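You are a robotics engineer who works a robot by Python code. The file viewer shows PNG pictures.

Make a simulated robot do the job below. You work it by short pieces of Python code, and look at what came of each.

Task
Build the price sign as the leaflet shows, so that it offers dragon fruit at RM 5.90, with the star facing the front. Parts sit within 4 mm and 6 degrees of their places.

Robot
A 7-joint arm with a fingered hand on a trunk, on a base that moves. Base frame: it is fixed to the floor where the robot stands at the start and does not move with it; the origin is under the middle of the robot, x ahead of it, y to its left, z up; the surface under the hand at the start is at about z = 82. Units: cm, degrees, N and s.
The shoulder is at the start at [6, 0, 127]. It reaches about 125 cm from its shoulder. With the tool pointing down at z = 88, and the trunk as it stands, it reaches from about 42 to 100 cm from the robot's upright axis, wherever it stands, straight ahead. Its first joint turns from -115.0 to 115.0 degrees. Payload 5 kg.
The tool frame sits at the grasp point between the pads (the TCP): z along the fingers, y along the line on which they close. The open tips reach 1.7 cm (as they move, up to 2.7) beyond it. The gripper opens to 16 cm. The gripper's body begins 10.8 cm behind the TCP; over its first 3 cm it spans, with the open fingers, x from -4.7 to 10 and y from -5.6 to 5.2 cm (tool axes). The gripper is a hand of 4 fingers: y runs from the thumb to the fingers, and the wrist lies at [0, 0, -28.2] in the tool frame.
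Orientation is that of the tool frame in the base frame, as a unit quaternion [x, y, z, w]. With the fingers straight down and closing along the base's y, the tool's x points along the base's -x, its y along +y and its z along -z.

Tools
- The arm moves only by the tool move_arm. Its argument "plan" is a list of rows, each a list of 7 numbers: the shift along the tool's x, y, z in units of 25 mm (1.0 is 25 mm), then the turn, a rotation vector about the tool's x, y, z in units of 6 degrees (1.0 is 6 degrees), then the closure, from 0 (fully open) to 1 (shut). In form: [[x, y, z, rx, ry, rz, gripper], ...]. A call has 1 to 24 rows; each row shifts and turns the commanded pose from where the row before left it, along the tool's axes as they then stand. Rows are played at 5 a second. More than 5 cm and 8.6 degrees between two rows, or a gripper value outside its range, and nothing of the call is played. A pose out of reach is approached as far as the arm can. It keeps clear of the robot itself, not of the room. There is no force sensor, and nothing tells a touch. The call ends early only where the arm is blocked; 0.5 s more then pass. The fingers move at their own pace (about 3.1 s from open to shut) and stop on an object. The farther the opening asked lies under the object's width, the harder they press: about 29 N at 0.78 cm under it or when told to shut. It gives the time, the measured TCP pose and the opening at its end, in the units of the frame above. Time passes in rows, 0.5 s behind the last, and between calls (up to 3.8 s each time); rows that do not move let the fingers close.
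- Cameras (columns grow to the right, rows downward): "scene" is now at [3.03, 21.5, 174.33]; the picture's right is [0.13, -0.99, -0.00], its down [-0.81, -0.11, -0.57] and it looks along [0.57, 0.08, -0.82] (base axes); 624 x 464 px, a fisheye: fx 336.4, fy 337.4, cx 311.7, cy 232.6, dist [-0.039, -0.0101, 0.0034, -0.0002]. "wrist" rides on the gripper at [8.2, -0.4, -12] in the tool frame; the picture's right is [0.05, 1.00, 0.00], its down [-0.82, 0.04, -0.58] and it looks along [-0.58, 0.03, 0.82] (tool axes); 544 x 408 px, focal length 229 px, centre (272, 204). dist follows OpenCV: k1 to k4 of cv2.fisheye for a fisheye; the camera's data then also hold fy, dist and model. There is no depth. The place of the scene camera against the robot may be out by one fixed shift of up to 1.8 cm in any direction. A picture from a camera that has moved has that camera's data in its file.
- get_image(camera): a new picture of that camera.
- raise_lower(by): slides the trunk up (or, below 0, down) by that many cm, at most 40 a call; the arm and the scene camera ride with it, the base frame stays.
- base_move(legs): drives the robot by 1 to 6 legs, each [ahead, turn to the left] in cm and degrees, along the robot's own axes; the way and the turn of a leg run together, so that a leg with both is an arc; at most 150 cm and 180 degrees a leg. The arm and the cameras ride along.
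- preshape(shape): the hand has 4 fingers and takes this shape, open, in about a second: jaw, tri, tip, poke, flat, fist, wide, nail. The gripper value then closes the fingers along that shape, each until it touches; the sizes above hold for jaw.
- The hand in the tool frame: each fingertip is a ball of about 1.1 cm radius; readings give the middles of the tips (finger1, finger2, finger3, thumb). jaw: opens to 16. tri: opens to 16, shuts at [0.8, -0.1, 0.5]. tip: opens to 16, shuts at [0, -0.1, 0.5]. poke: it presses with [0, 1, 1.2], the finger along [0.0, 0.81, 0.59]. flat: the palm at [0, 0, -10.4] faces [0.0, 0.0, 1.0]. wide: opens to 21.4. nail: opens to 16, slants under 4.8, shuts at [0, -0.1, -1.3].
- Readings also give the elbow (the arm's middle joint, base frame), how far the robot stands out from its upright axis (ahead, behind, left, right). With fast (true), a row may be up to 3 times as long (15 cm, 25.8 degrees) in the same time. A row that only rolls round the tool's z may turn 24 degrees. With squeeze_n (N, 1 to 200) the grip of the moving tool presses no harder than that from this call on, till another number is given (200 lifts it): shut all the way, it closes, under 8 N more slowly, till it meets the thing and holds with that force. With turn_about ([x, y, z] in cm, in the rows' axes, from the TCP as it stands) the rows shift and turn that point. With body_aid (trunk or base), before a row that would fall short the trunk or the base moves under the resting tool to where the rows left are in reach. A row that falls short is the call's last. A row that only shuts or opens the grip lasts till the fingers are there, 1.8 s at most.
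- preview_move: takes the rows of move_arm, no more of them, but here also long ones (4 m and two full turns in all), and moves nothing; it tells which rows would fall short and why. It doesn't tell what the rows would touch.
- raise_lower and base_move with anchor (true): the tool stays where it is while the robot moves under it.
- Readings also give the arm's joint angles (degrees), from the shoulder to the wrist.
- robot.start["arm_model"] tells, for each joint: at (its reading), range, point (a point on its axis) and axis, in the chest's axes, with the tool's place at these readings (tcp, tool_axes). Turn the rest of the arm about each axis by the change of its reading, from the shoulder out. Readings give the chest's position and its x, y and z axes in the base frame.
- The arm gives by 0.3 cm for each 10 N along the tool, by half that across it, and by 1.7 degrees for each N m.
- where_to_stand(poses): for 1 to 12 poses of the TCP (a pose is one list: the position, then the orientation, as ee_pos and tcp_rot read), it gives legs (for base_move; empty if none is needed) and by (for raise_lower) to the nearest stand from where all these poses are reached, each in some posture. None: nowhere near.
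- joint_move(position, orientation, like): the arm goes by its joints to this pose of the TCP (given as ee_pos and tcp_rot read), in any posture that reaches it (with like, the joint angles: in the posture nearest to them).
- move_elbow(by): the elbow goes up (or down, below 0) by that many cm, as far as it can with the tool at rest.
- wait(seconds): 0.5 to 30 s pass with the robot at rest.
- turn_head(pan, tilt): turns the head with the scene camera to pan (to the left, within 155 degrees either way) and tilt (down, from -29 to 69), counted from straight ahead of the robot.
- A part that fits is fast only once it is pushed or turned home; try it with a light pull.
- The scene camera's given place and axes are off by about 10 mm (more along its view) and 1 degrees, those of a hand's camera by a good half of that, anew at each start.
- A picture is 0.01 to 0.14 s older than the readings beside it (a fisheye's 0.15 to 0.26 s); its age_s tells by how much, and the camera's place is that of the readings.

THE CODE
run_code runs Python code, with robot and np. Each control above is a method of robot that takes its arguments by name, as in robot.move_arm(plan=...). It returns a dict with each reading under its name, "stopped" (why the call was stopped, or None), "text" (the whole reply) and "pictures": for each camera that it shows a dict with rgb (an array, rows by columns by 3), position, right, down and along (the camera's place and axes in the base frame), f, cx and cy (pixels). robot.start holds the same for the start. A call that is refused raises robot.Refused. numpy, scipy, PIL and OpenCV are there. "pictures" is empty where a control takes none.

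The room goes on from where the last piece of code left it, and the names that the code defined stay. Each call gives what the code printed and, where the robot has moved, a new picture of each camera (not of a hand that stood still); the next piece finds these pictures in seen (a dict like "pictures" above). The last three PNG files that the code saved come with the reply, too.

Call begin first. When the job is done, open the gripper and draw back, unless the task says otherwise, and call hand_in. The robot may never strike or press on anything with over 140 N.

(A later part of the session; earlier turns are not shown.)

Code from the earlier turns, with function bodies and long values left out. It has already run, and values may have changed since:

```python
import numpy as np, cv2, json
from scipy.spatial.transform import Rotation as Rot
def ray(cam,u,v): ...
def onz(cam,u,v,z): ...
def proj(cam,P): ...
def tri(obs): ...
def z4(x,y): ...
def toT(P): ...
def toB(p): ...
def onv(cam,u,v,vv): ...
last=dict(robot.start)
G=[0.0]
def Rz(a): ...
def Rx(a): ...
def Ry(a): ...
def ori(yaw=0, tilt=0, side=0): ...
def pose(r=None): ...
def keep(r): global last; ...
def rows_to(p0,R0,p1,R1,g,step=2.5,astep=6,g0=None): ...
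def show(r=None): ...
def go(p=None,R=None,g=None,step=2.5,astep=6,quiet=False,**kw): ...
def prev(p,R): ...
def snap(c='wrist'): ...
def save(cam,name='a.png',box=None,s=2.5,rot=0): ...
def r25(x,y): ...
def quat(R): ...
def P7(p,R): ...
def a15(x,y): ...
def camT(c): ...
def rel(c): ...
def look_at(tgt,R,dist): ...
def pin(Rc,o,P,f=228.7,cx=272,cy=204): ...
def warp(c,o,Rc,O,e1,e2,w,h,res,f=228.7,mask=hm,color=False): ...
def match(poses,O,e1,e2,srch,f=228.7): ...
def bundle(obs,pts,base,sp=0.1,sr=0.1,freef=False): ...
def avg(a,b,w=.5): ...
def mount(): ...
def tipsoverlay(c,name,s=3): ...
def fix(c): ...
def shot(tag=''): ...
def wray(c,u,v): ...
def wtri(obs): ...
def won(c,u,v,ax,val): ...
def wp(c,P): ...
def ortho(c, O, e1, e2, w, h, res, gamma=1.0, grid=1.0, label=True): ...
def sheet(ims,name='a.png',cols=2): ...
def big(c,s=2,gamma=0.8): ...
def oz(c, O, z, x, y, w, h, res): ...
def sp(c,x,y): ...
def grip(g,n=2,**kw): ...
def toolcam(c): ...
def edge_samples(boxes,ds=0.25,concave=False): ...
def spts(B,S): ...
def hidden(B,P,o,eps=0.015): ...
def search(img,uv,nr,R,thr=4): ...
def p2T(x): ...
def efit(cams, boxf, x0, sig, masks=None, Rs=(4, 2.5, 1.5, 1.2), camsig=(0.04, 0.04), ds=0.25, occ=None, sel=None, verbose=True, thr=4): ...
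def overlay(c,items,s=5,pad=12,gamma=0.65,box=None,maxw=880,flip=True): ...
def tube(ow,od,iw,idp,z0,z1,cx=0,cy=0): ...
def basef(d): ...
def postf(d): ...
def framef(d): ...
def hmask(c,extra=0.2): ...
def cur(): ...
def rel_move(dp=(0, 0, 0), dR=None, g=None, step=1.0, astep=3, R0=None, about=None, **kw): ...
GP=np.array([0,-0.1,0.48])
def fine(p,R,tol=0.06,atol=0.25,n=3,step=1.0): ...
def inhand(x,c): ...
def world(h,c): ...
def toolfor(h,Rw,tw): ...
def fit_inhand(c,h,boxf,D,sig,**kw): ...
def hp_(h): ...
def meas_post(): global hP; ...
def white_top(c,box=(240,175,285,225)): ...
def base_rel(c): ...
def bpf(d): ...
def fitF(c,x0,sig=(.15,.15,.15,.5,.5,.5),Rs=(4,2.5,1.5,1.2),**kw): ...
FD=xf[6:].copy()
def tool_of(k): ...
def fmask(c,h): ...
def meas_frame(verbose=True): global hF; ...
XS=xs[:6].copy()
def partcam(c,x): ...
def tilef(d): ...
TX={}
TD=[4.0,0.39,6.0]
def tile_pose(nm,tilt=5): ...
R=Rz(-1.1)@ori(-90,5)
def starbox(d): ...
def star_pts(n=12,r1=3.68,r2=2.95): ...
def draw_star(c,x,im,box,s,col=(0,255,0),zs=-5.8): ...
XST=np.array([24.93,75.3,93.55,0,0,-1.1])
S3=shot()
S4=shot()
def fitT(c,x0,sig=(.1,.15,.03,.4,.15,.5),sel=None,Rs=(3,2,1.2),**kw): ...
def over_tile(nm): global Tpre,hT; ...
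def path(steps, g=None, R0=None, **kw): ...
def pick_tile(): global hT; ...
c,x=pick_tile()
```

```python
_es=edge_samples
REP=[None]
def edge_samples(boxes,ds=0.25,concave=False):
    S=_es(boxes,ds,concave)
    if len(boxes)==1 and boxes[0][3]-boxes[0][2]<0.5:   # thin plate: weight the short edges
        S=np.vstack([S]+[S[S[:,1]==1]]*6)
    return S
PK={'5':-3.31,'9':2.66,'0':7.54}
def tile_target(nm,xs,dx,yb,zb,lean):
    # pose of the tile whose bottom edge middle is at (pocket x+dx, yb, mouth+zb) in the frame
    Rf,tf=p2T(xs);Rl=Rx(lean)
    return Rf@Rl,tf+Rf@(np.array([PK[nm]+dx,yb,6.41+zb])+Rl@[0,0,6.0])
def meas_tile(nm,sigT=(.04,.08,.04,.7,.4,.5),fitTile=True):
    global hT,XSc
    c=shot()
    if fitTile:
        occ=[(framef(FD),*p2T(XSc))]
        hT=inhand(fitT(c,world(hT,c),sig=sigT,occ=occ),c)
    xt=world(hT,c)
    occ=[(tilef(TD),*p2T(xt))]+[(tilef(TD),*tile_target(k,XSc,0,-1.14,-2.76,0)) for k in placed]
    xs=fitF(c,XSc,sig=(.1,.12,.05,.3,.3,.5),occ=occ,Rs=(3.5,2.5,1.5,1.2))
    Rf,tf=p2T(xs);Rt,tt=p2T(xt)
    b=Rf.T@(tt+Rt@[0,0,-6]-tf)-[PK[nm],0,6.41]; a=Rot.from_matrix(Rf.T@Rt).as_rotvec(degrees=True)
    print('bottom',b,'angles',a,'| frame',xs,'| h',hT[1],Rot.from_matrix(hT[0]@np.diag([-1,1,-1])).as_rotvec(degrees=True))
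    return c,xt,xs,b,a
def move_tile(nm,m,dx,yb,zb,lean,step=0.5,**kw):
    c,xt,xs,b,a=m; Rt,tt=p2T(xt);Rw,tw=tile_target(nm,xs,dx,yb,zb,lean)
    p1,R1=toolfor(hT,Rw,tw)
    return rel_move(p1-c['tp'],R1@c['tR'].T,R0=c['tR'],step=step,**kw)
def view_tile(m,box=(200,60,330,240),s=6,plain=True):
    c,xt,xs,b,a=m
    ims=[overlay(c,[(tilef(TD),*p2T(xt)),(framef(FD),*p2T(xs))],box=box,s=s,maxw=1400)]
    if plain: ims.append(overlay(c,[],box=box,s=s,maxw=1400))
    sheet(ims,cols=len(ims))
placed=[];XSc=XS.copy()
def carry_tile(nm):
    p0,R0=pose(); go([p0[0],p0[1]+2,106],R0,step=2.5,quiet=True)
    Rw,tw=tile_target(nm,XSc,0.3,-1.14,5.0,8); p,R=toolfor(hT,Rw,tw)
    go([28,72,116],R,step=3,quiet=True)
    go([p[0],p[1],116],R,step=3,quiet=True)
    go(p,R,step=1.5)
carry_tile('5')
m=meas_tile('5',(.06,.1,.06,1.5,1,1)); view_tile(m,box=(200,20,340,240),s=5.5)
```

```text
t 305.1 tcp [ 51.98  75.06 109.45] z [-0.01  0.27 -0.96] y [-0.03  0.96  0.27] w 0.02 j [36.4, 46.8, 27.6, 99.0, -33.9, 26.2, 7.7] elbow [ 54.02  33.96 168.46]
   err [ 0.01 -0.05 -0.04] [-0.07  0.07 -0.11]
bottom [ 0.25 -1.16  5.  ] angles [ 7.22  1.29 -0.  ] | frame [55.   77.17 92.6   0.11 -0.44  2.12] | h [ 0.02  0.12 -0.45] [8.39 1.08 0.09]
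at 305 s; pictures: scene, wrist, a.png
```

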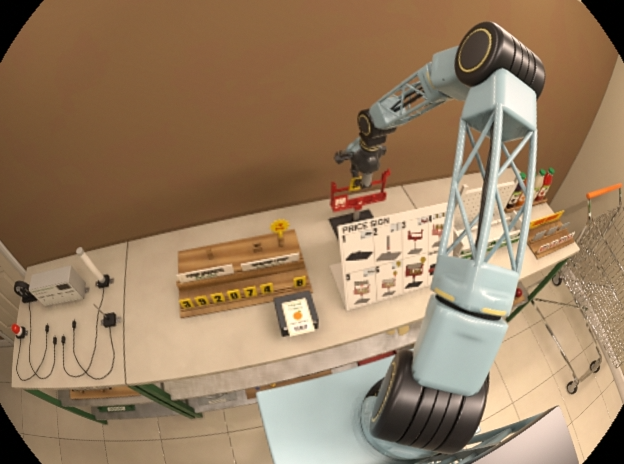

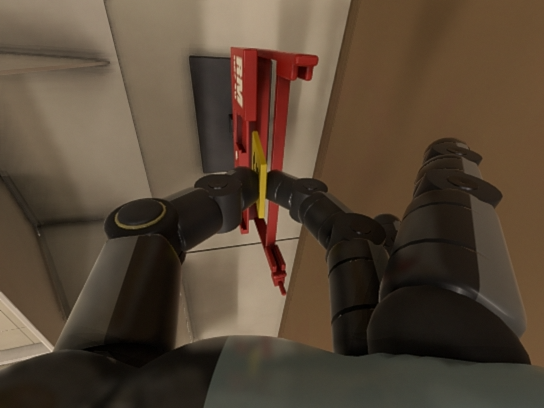

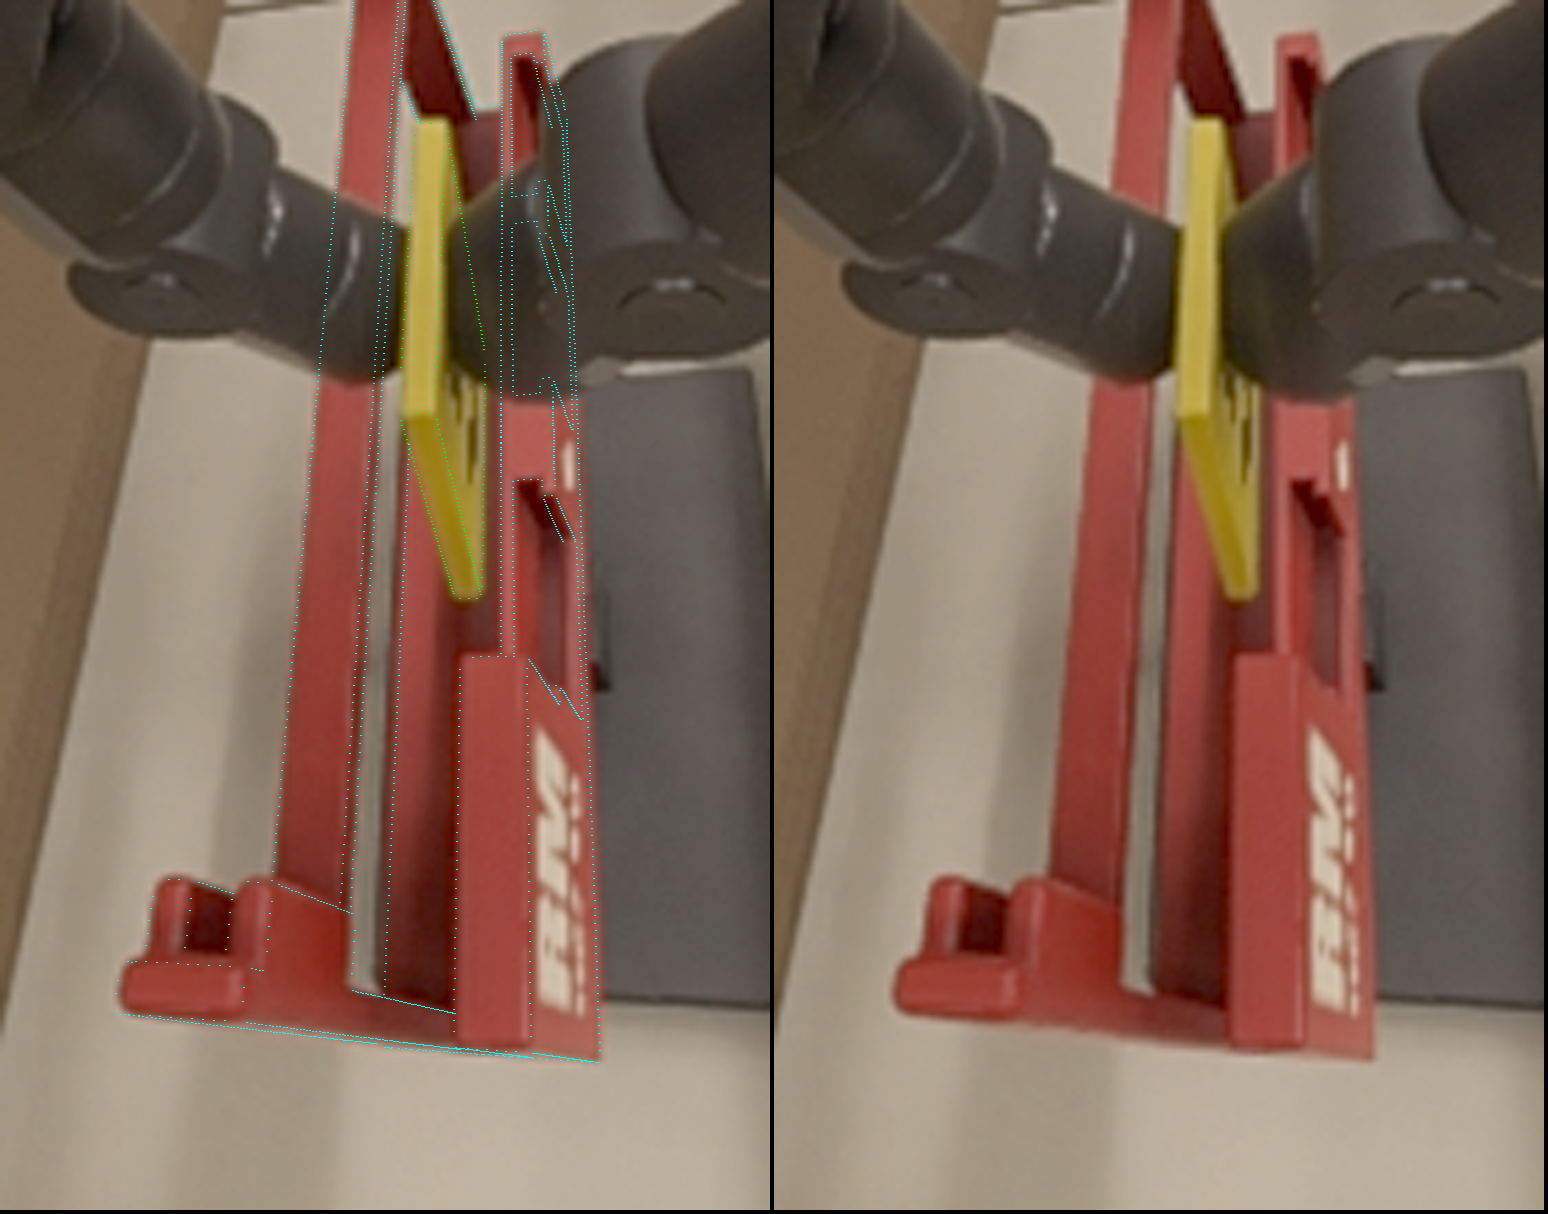

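```python
move_tile('5',m,0.3,-1.14,2.0,8,step=1); m=meas_tile('5')
move_tile('5',m,0.2,-1.14,0.5,8); m=meas_tile('5')
view_tile(m,box=(220,90,300,230),s=9)
```

```text
bottom [ 0.29 -1.17  2.06] angles [ 7.8  -0.22  0.01] | frame [55.1  77.22 92.5   0.27 -0.3   2.22] | h [ 0.04  0.1  -0.5 ] [8.15 0.91 0.17]
bottom [ 0.14 -1.01  0.68] angles [ 7.92 -0.03 -0.01] | frame [55.   77.21 92.46  0.37 -0.18  2.23] | h [ 0.05  0.11 -0.52] [8.21 0.76 0.08]
at 307 s; pictures: scene, wrist, a.png
```

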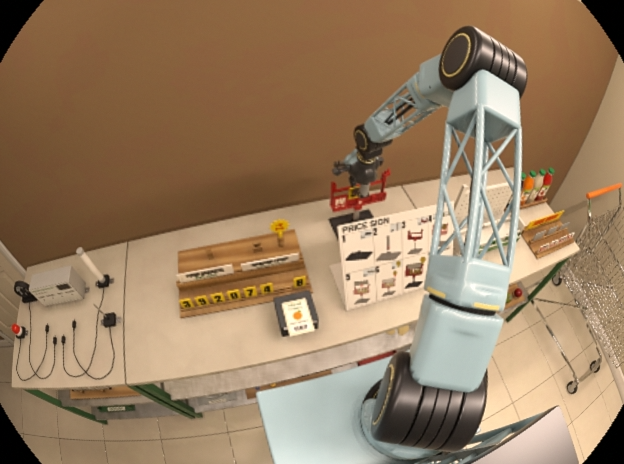

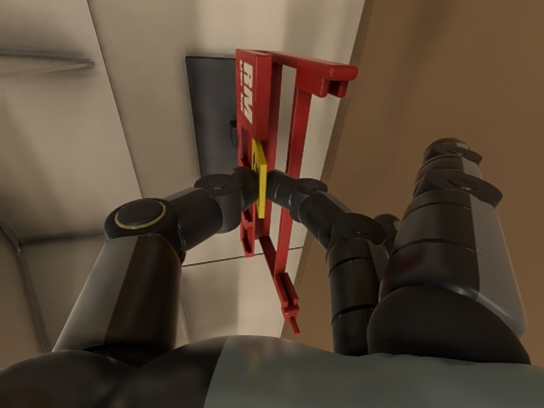

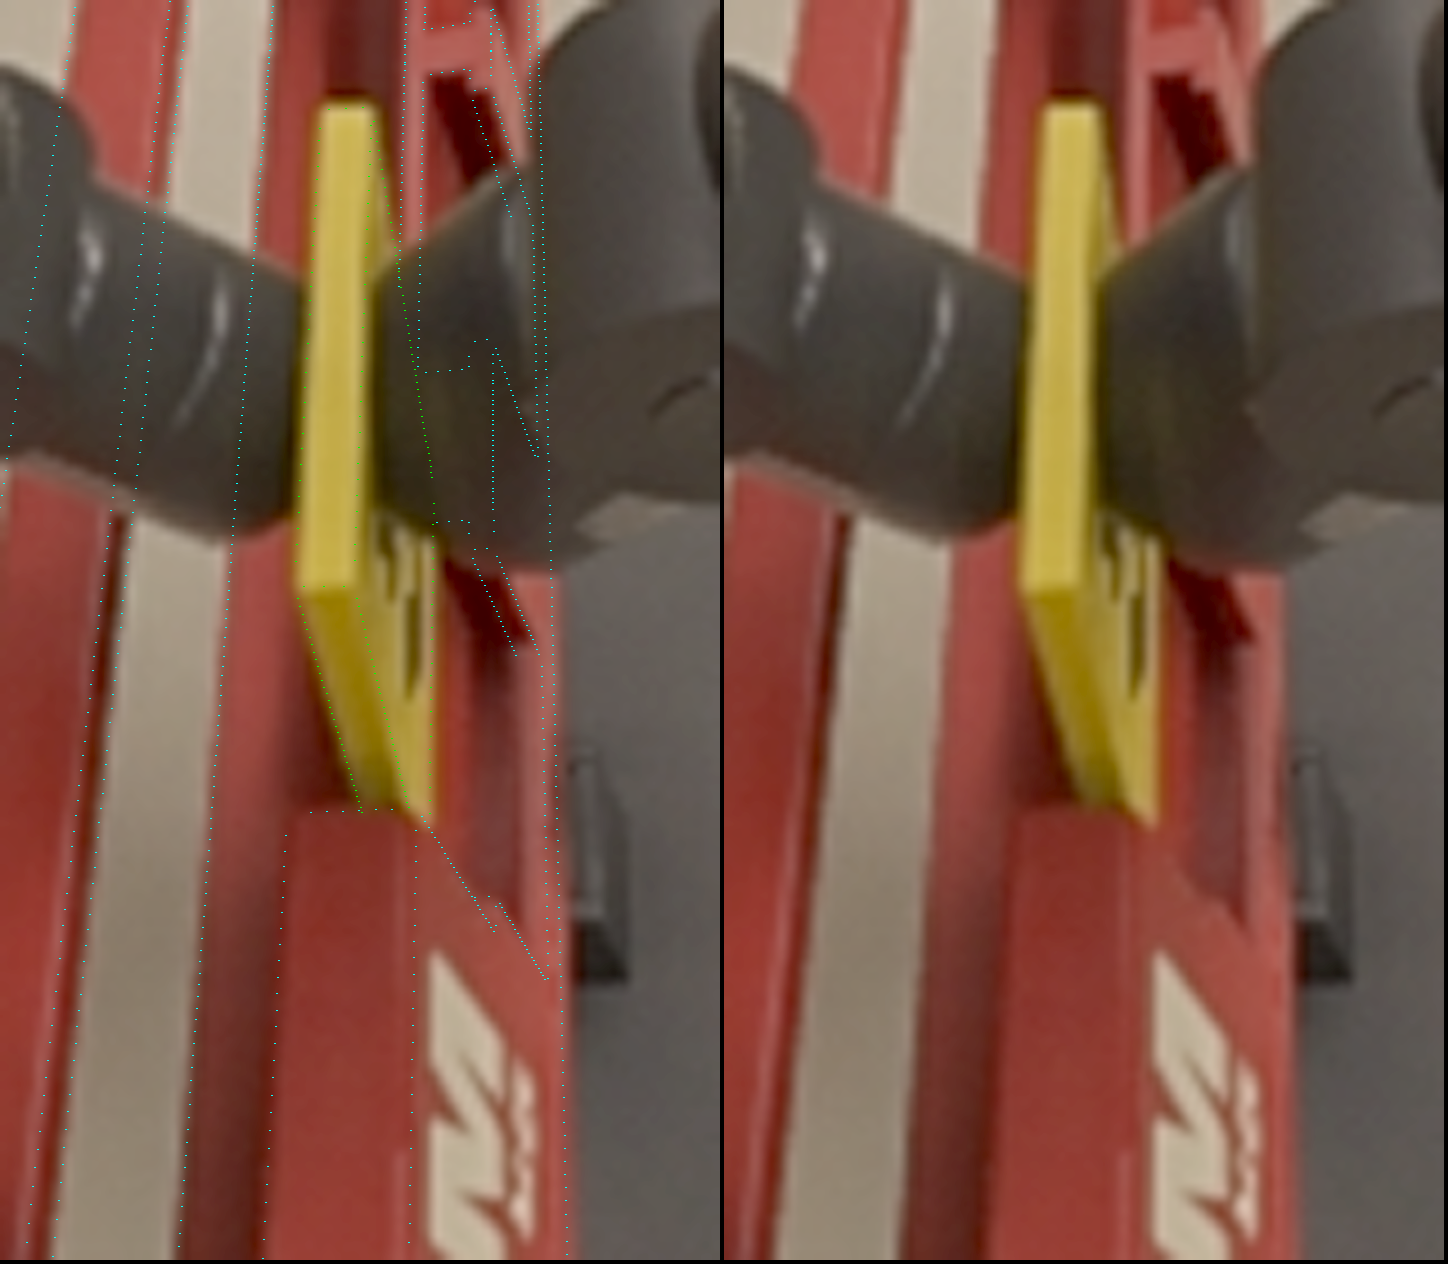

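```python
ZH=[-0.31]
def meas_tile(nm,sigT=(.08,.08,.004,.7,.6,.5),fitTile=True):
    global hT
    c=shot()
    if fitTile:
        occ=[(framef(FD),*p2T(XSc))]
        tm,_=mount(); d=hT[1]+hT[0]@[0,0,-1.5]-tm; h0=(hT[0],hT[1]+d*(ZH[0]-hT[1][2])/d[2])
        hT=inhand(fitT(c,world(h0,c),sig=sigT,occ=occ),c)
    xt=world(hT,c)
    occ=[(tilef(TD),*p2T(xt))]+[(tilef(TD),*tile_target(k,XSc,0,-1.14,-2.76,0)) for k in placed]
    xs=fitF(c,XSc,sig=(.1,.12,.03,.3,.3,.5),occ=occ,Rs=(3.5,2.5,1.5,1.2))
    Rf,tf=p2T(xs);Rt,tt=p2T(xt)
    b=Rf.T@(tt+Rt@[0,0,-6]-tf)-[PK[nm],0,6.41]; a=Rot.from_matrix(Rf.T@Rt).as_rotvec(degrees=True)
    print('bottom',b,'angles',a,'| frame',xs,'| h',hT[1],Rot.from_matrix(hT[0]@np.diag([-1,1,-1])).as_rotvec(degrees=True))
    return c,xt,xs,b,a
m=meas_tile('5');m=meas_tile('5')
move_tile('5',m,0.02,-1.15,0.25,8); m=meas_tile('5')
if np.hypot(m[3][0]-0.02,m[3][1]+1.15)>0.035:
    rel_move(p2T(m[2])[0]@np.array([0.02-m[3][0],-1.15-m[3][1],0])); m=meas_tile('5')
view_tile(m,box=(220,110,290,230),s=10)
```

```text
bottom [ 0.36 -0.96  0.48] angles [ 7.81 -0.9  -0.38] | frame [55.   77.21 92.46  0.37 -0.18  2.24] | h [-0.07  0.11 -0.31] [ 8.32 -0.15  0.32]
bottom [ 0.4  -0.96  0.48] angles [ 7.79 -1.33 -0.51] | frame [55.   77.21 92.46  0.38 -0.18  2.24] | h [-0.07  0.11 -0.31] [ 8.33 -0.6   0.39]
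bottom [ 0.27 -1.22  0.24] angles [ 8.12 -0.23 -0.05] | frame [54.9  77.28 92.53  0.2  -1.05  2.11] | h [-0.05  0.12 -0.31] [ 8.45 -1.36  0.3 ]
bottom [ 0.14 -1.13  0.23] angles [ 8.26 -0.65 -0.35] | frame [54.9  77.23 92.58  0.11 -1.03  2.39] | h [-0.05  0.12 -0.31] [ 8.45 -1.7   0.19]
at 309 s; pictures: scene, wrist, a.png
```

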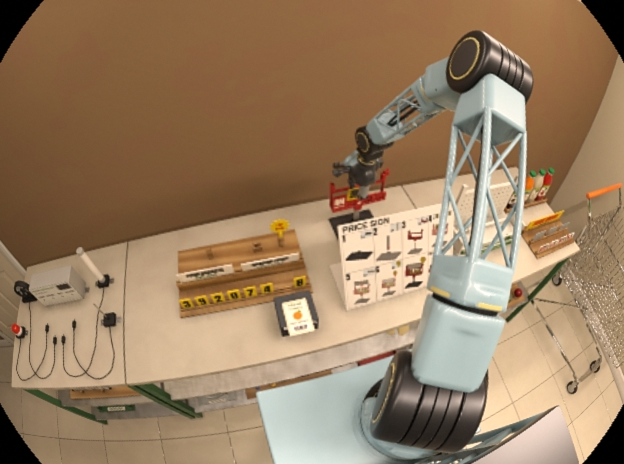

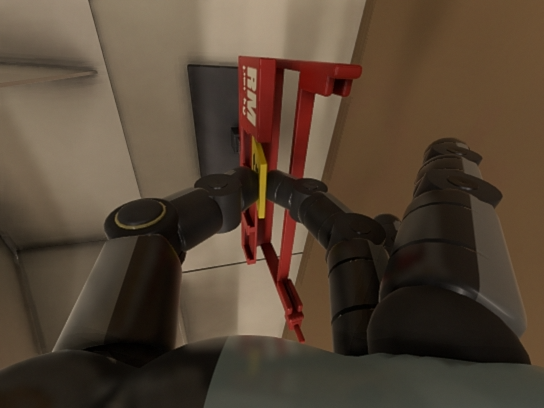

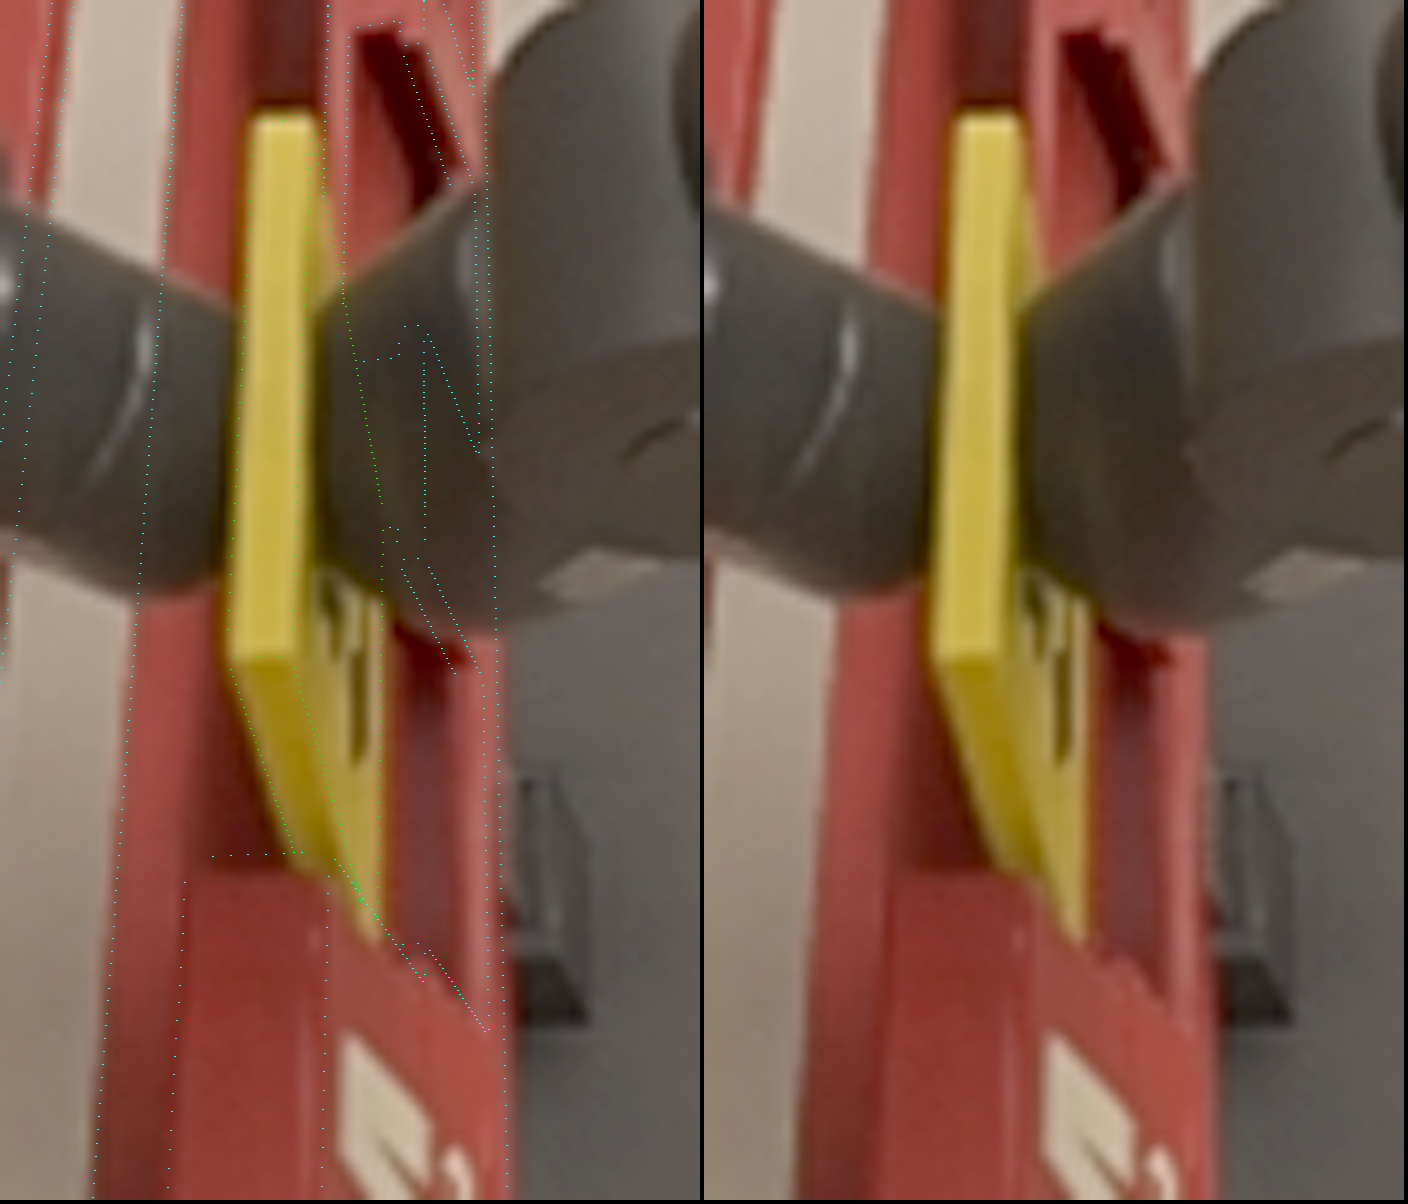

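```python
rel_move([0.35,0,0.3],step=0.3); rel_move([0.15,0,2.7],step=0.8)
XSc=np.array([54.95,77.24,92.47,0.2,-0.7,2.25])
m=meas_tile('5',(.08,.08,.004,.7,1.5,.5)); m=meas_tile('5',(.08,.08,.004,.7,1.5,.5))
view_tile(m,box=(220,100,290,230),s=10)
```

```text
bottom [ 0.64 -1.14  3.2 ] angles [ 9.2   0.41 -0.04] | frame [54.93 77.23 92.51  0.18 -1.33  2.19] | h [-0.07  0.1  -0.31] [ 7.44 -0.96  0.21]
bottom [ 0.38 -1.2   3.19] angles [8.65 2.61 0.39] | frame [54.93 77.23 92.51  0.19 -1.35  2.18] | h [-0.04  0.1  -0.31] [7.98 1.27 0.12]
at 311 s; pictures: scene, wrist, a.png
```

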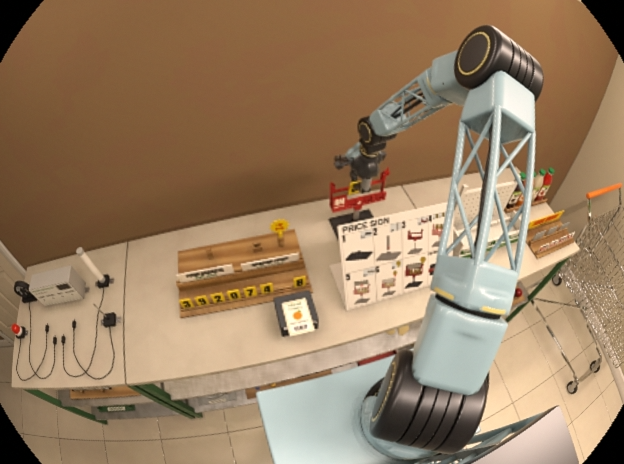

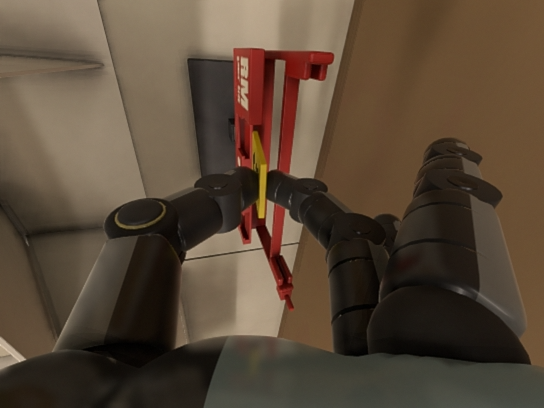

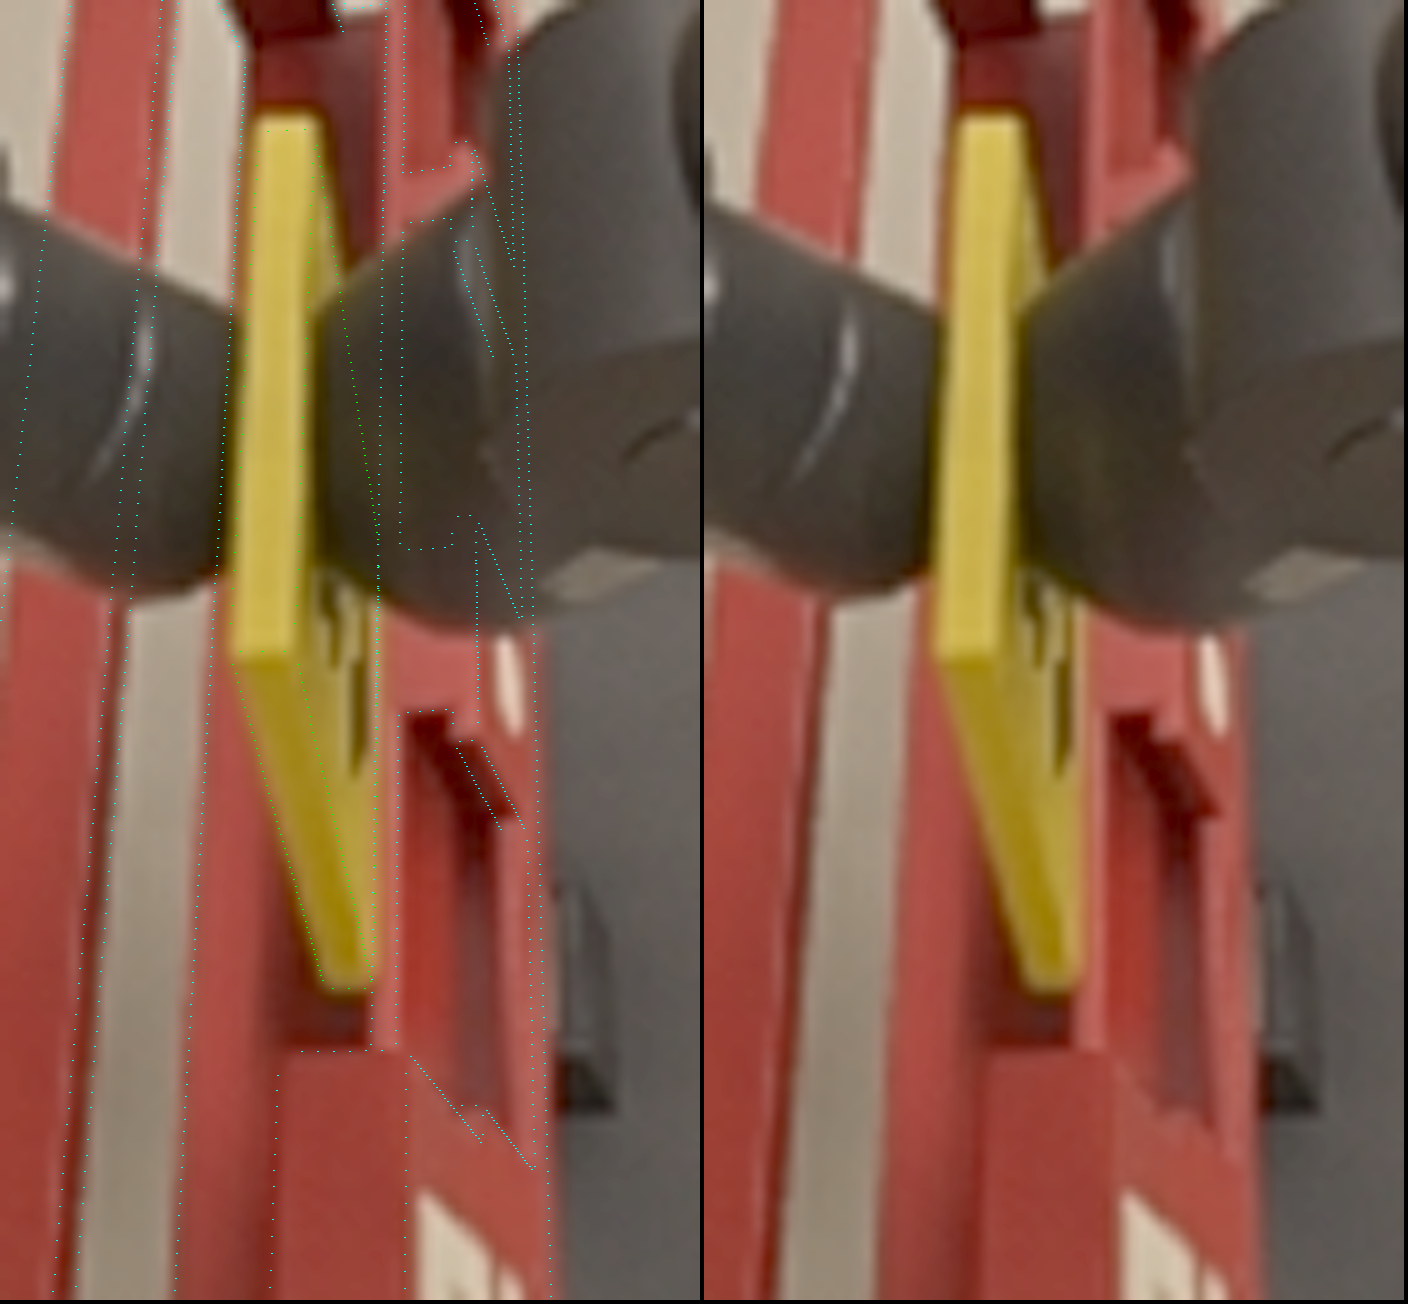

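```python
def meas_tile(nm,free=True):
    global hT,XSc
    c=shot(); occ=[(framef(FD),*p2T(XSc))]
    sig=(.1,.08,.15,.7,1.0,.5) if free else (.02,.08,.03,.7,.02,.3)
    x=world(hT,c)
    for i in range(2 if free else 1): x=fitT(c,x,sig=sig,occ=occ)
    hT=inhand(x,c); xt=x
    occ=[(tilef(TD),*p2T(xt))]+[(tilef(TD),*tile_target(k,XSc,0,-1.14,-2.76,0)) for k in placed]
    xs=fitF(c,XSc,sig=(.1,.12,.04,.3,.3,.5),occ=occ,Rs=(3.5,2.5,1.5,1.2))
    XSc=XSc+np.array([.3,.3,0,.6,.6,.6])*(xs-XSc)
    Rf,tf=p2T(xs);Rt,tt=p2T(xt)
    b=Rf.T@(tt+Rt@[0,0,-6]-tf)-[PK[nm],0,6.41]; a=Rot.from_matrix(Rf.T@Rt).as_rotvec(degrees=True)
    print('bottom',b,'angles',a,'| frame',xs,'| h',hT[1],Rot.from_matrix(hT[0]@np.diag([-1,1,-1])).as_rotvec(degrees=True))
    return c,xt,xs,b,a
XSc=np.array([54.93,77.23,92.47,0.2,-1.3,2.2])
hT=(hT[0],np.array([0.04,0.1,-0.5]))
m=meas_tile('5')
move_tile('5',m,0.25,-1.15,2.3,8); m=meas_tile('5'); m1=m
move_tile('5',m,0.12,-1.15,0.7,8); m=meas_tile('5',False)
move_tile('5',m,0.02,-1.15,0.25,8); m=meas_tile('5',False)
sheet([overlay(q[0],[(tilef(TD),*p2T(q[1])),(framef(FD),*p2T(q[2]))],box=(220,100,290,230),s=10,maxw=1400) for q in (m1,m)])
```

```text
bottom [ 0.31 -1.25  3.45] angles [8.8  2.28 0.57] | frame [54.94 77.23 92.52  0.19 -1.39  2.18] | h [ 0.08  0.1  -0.57] [ 7.83  0.92 -0.12]
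bottom [ 0.24 -1.02  2.38] angles [8.53 0.67 0.56] | frame [54.95 77.09 92.64  0.25 -1.75  2.03] | h [ 0.07  0.09 -0.56] [ 7.32  0.96 -0.33]
bottom [ 0.25 -1.32  0.65] angles [ 6.8  -0.15 -0.18] | frame [54.83 77.2  92.53  0.29 -1.73  2.05] | h [ 0.08  0.11 -0.57] [ 8.24  0.95 -0.13]
bottom [-0.04 -1.2   0.23] angles [ 8.03  0.18 -0.23] | frame [54.94 77.39 92.55  0.4  -1.9   2.04] | h [ 0.08  0.12 -0.57] [ 8.32  0.95 -0.13]
at 313 s; pictures: scene, wrist, a.png
```

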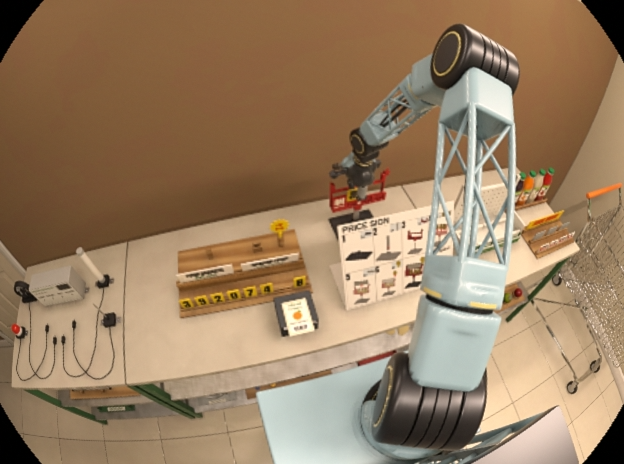

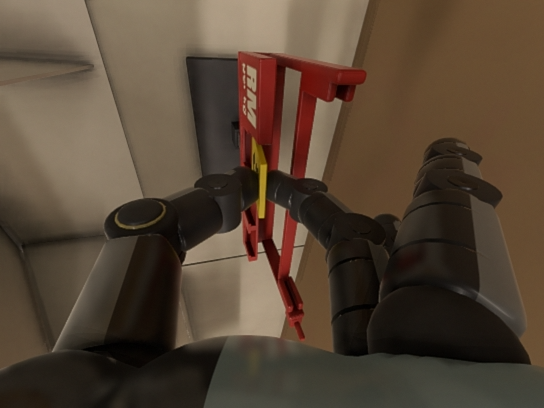

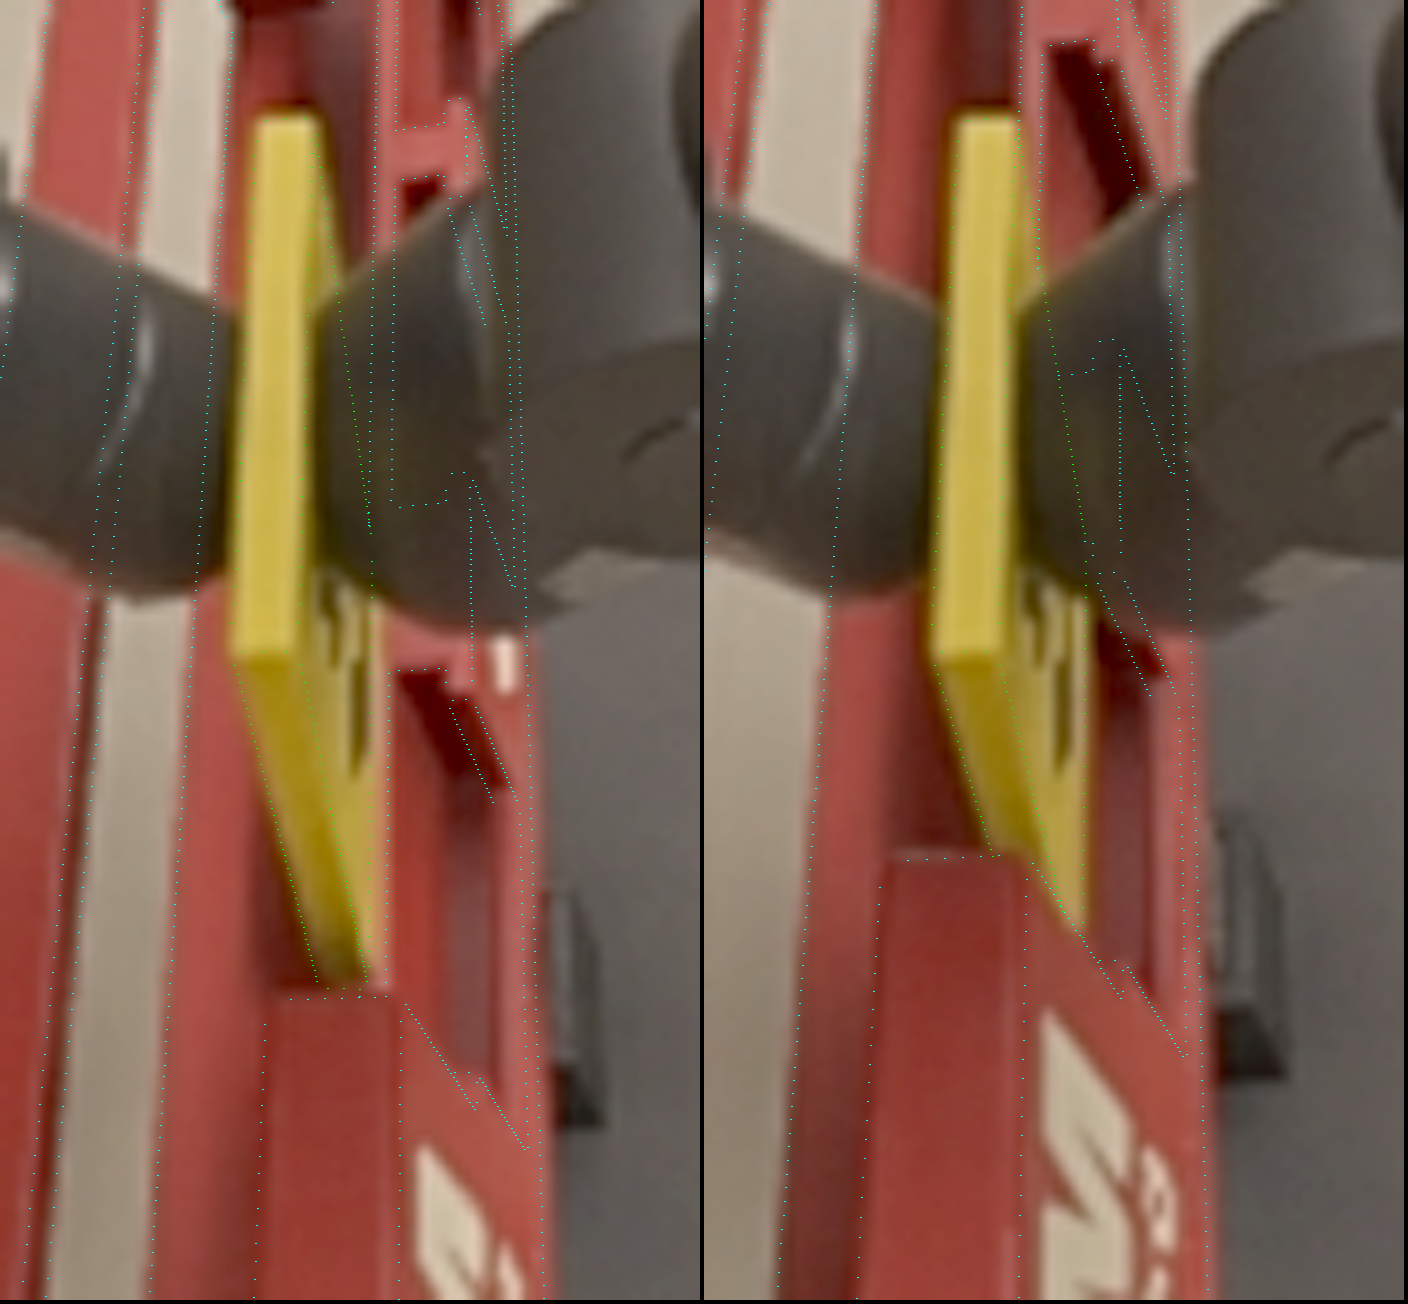

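```python
def mvF(d,m,step=0.2,**kw): return rel_move(p2T(m[2])[0]@np.array(d,float),step=step,**kw)
mvF([0.05,0.05,0],m); m=meas_tile('5',False); m1=m
b=m[3]; mvF([0.01-b[0],-1.14-b[1],0],m)
mvF([0,0.02,-0.4-b[2]],m,step=0.15); m=meas_tile('5',False)
sheet([overlay(q[0],[(tilef(TD),*p2T(q[1])),(framef(FD),*p2T(q[2]))],box=(220,100,290,230),s=10,maxw=1400) for q in (m1,m)])
```

```text
bottom [-0.01 -1.11  0.29] angles [ 8.08 -0.   -0.41] | frame [54.96 77.27 92.58  0.35 -1.78  2.24] | h [ 0.08  0.11 -0.58] [ 8.28  0.93 -0.04]
bottom [-0.02 -1.14 -0.34] angles [ 8.48 -0.01 -0.15] | frame [54.83 77.3  92.49  0.02 -1.69  1.86] | h [ 0.09  0.1  -0.58] [ 8.19  0.93 -0.01]
at 316 s; pictures: scene, wrist, a.png
```

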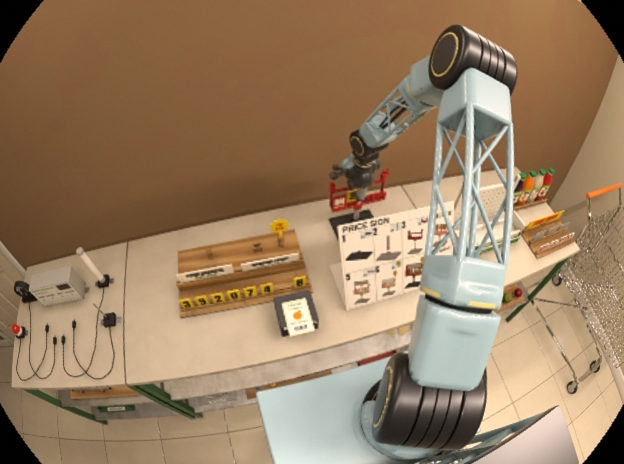

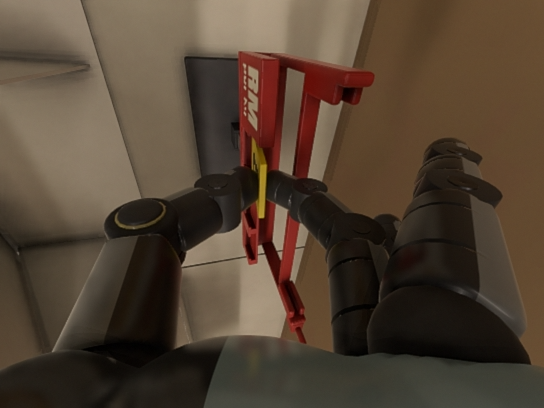

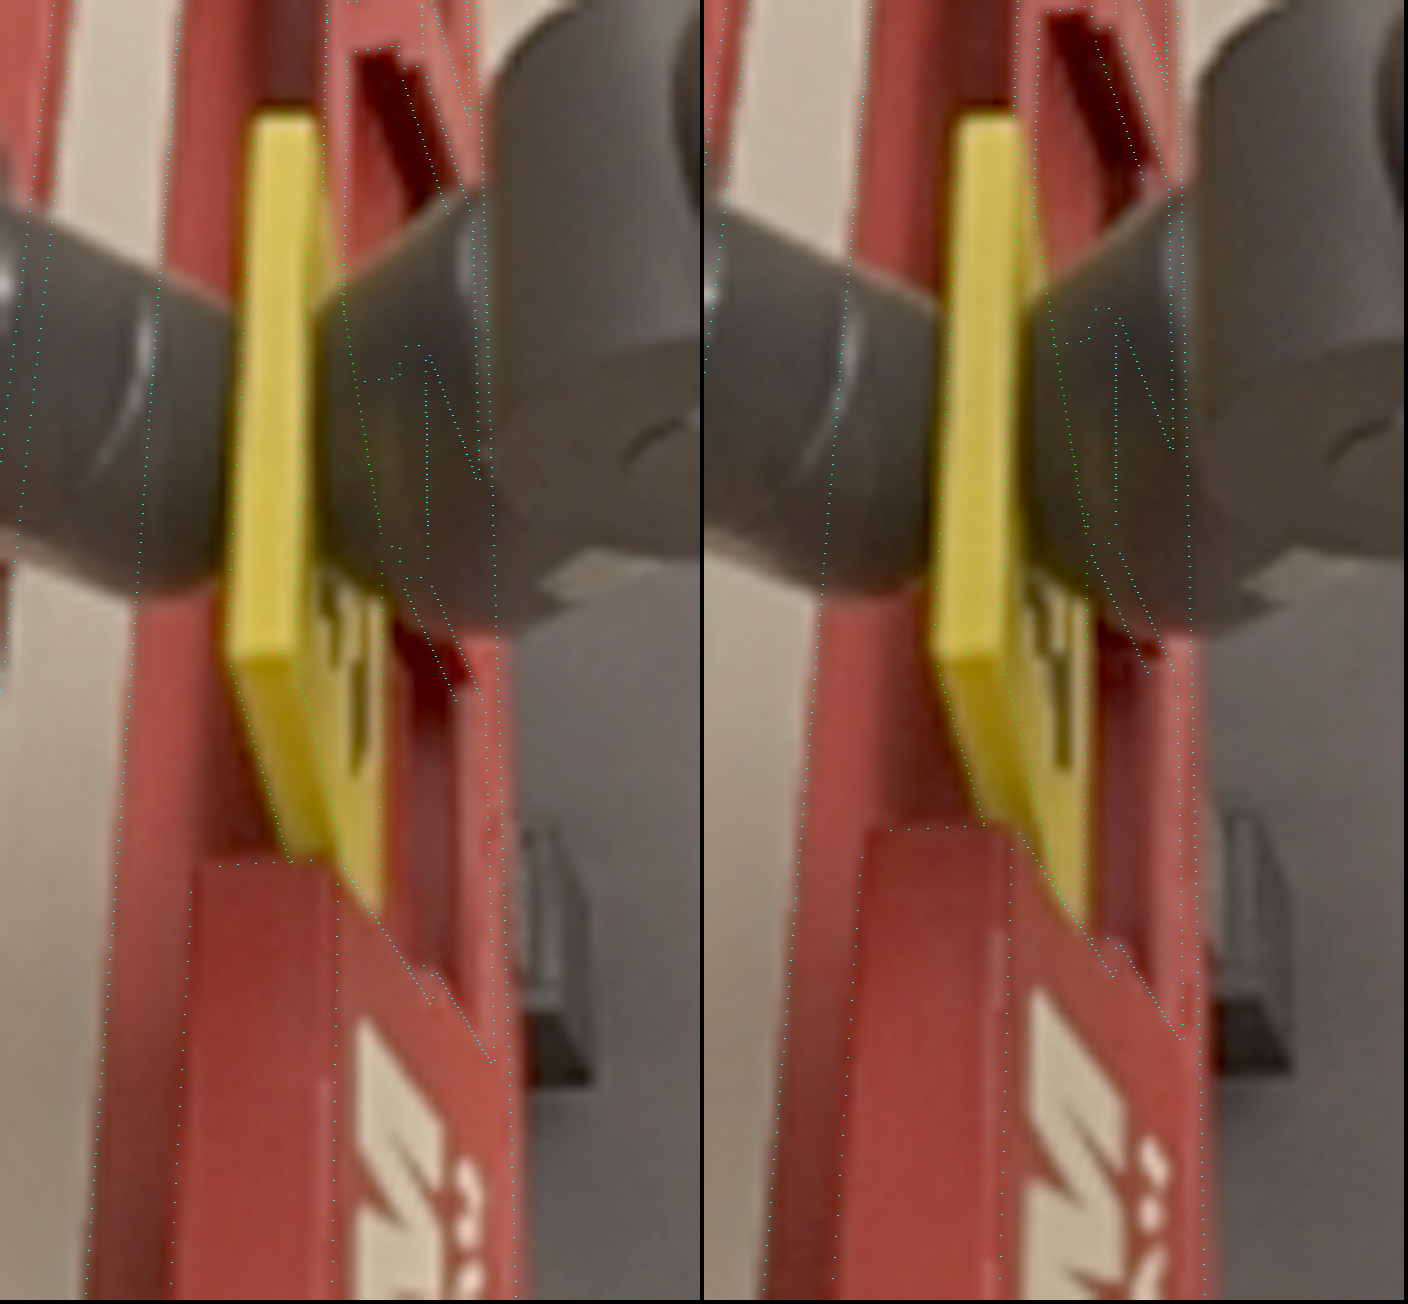

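```python
def finger_gap(m,shift=(0,0,0),tip=None):
    c,xt,xs,b,a=m;Rf,tf=p2T(xs); tip=np.array(c['tips'][1] if tip is None else tip)
    A=Rf.T@(c['tp']+c['tR']@tip-tf)+shift; B=Rf.T@(c['tp']+c['tR']@(tip+[0,1.85,-2.0])-tf)+shift
    e=np.array([0.825,10.4]);A=A[1:];B=B[1:];s=np.clip((e-A)@(B-A)/((B-A)@(B-A)),0,1)
    return round(float(np.linalg.norm(A+s*(B-A)-e)-1.1),2),A
print(finger_gap(m),finger_gap(m,(0,.06,-.65)))
mvF([0.02,0.05,-0.65],m,step=0.15); m=meas_tile('5',False); print(finger_gap(m))
view_tile(m,box=(220,100,320,230),s=8)
```

```text
(0.75, array([-0.88, 11.13])) (0.41, array([-0.82, 10.48]))
bottom [-0.03 -1.12 -0.95] angles [ 6.77  0.2  -0.06] | frame [54.89 77.26 92.53  0.95 -1.91  2.05] | h [ 0.09  0.11 -0.58] [ 8.9   0.96 -0.13]
(0.32, array([-0.71, 10.51]))
at 317 s; pictures: scene, wrist, a.png
```

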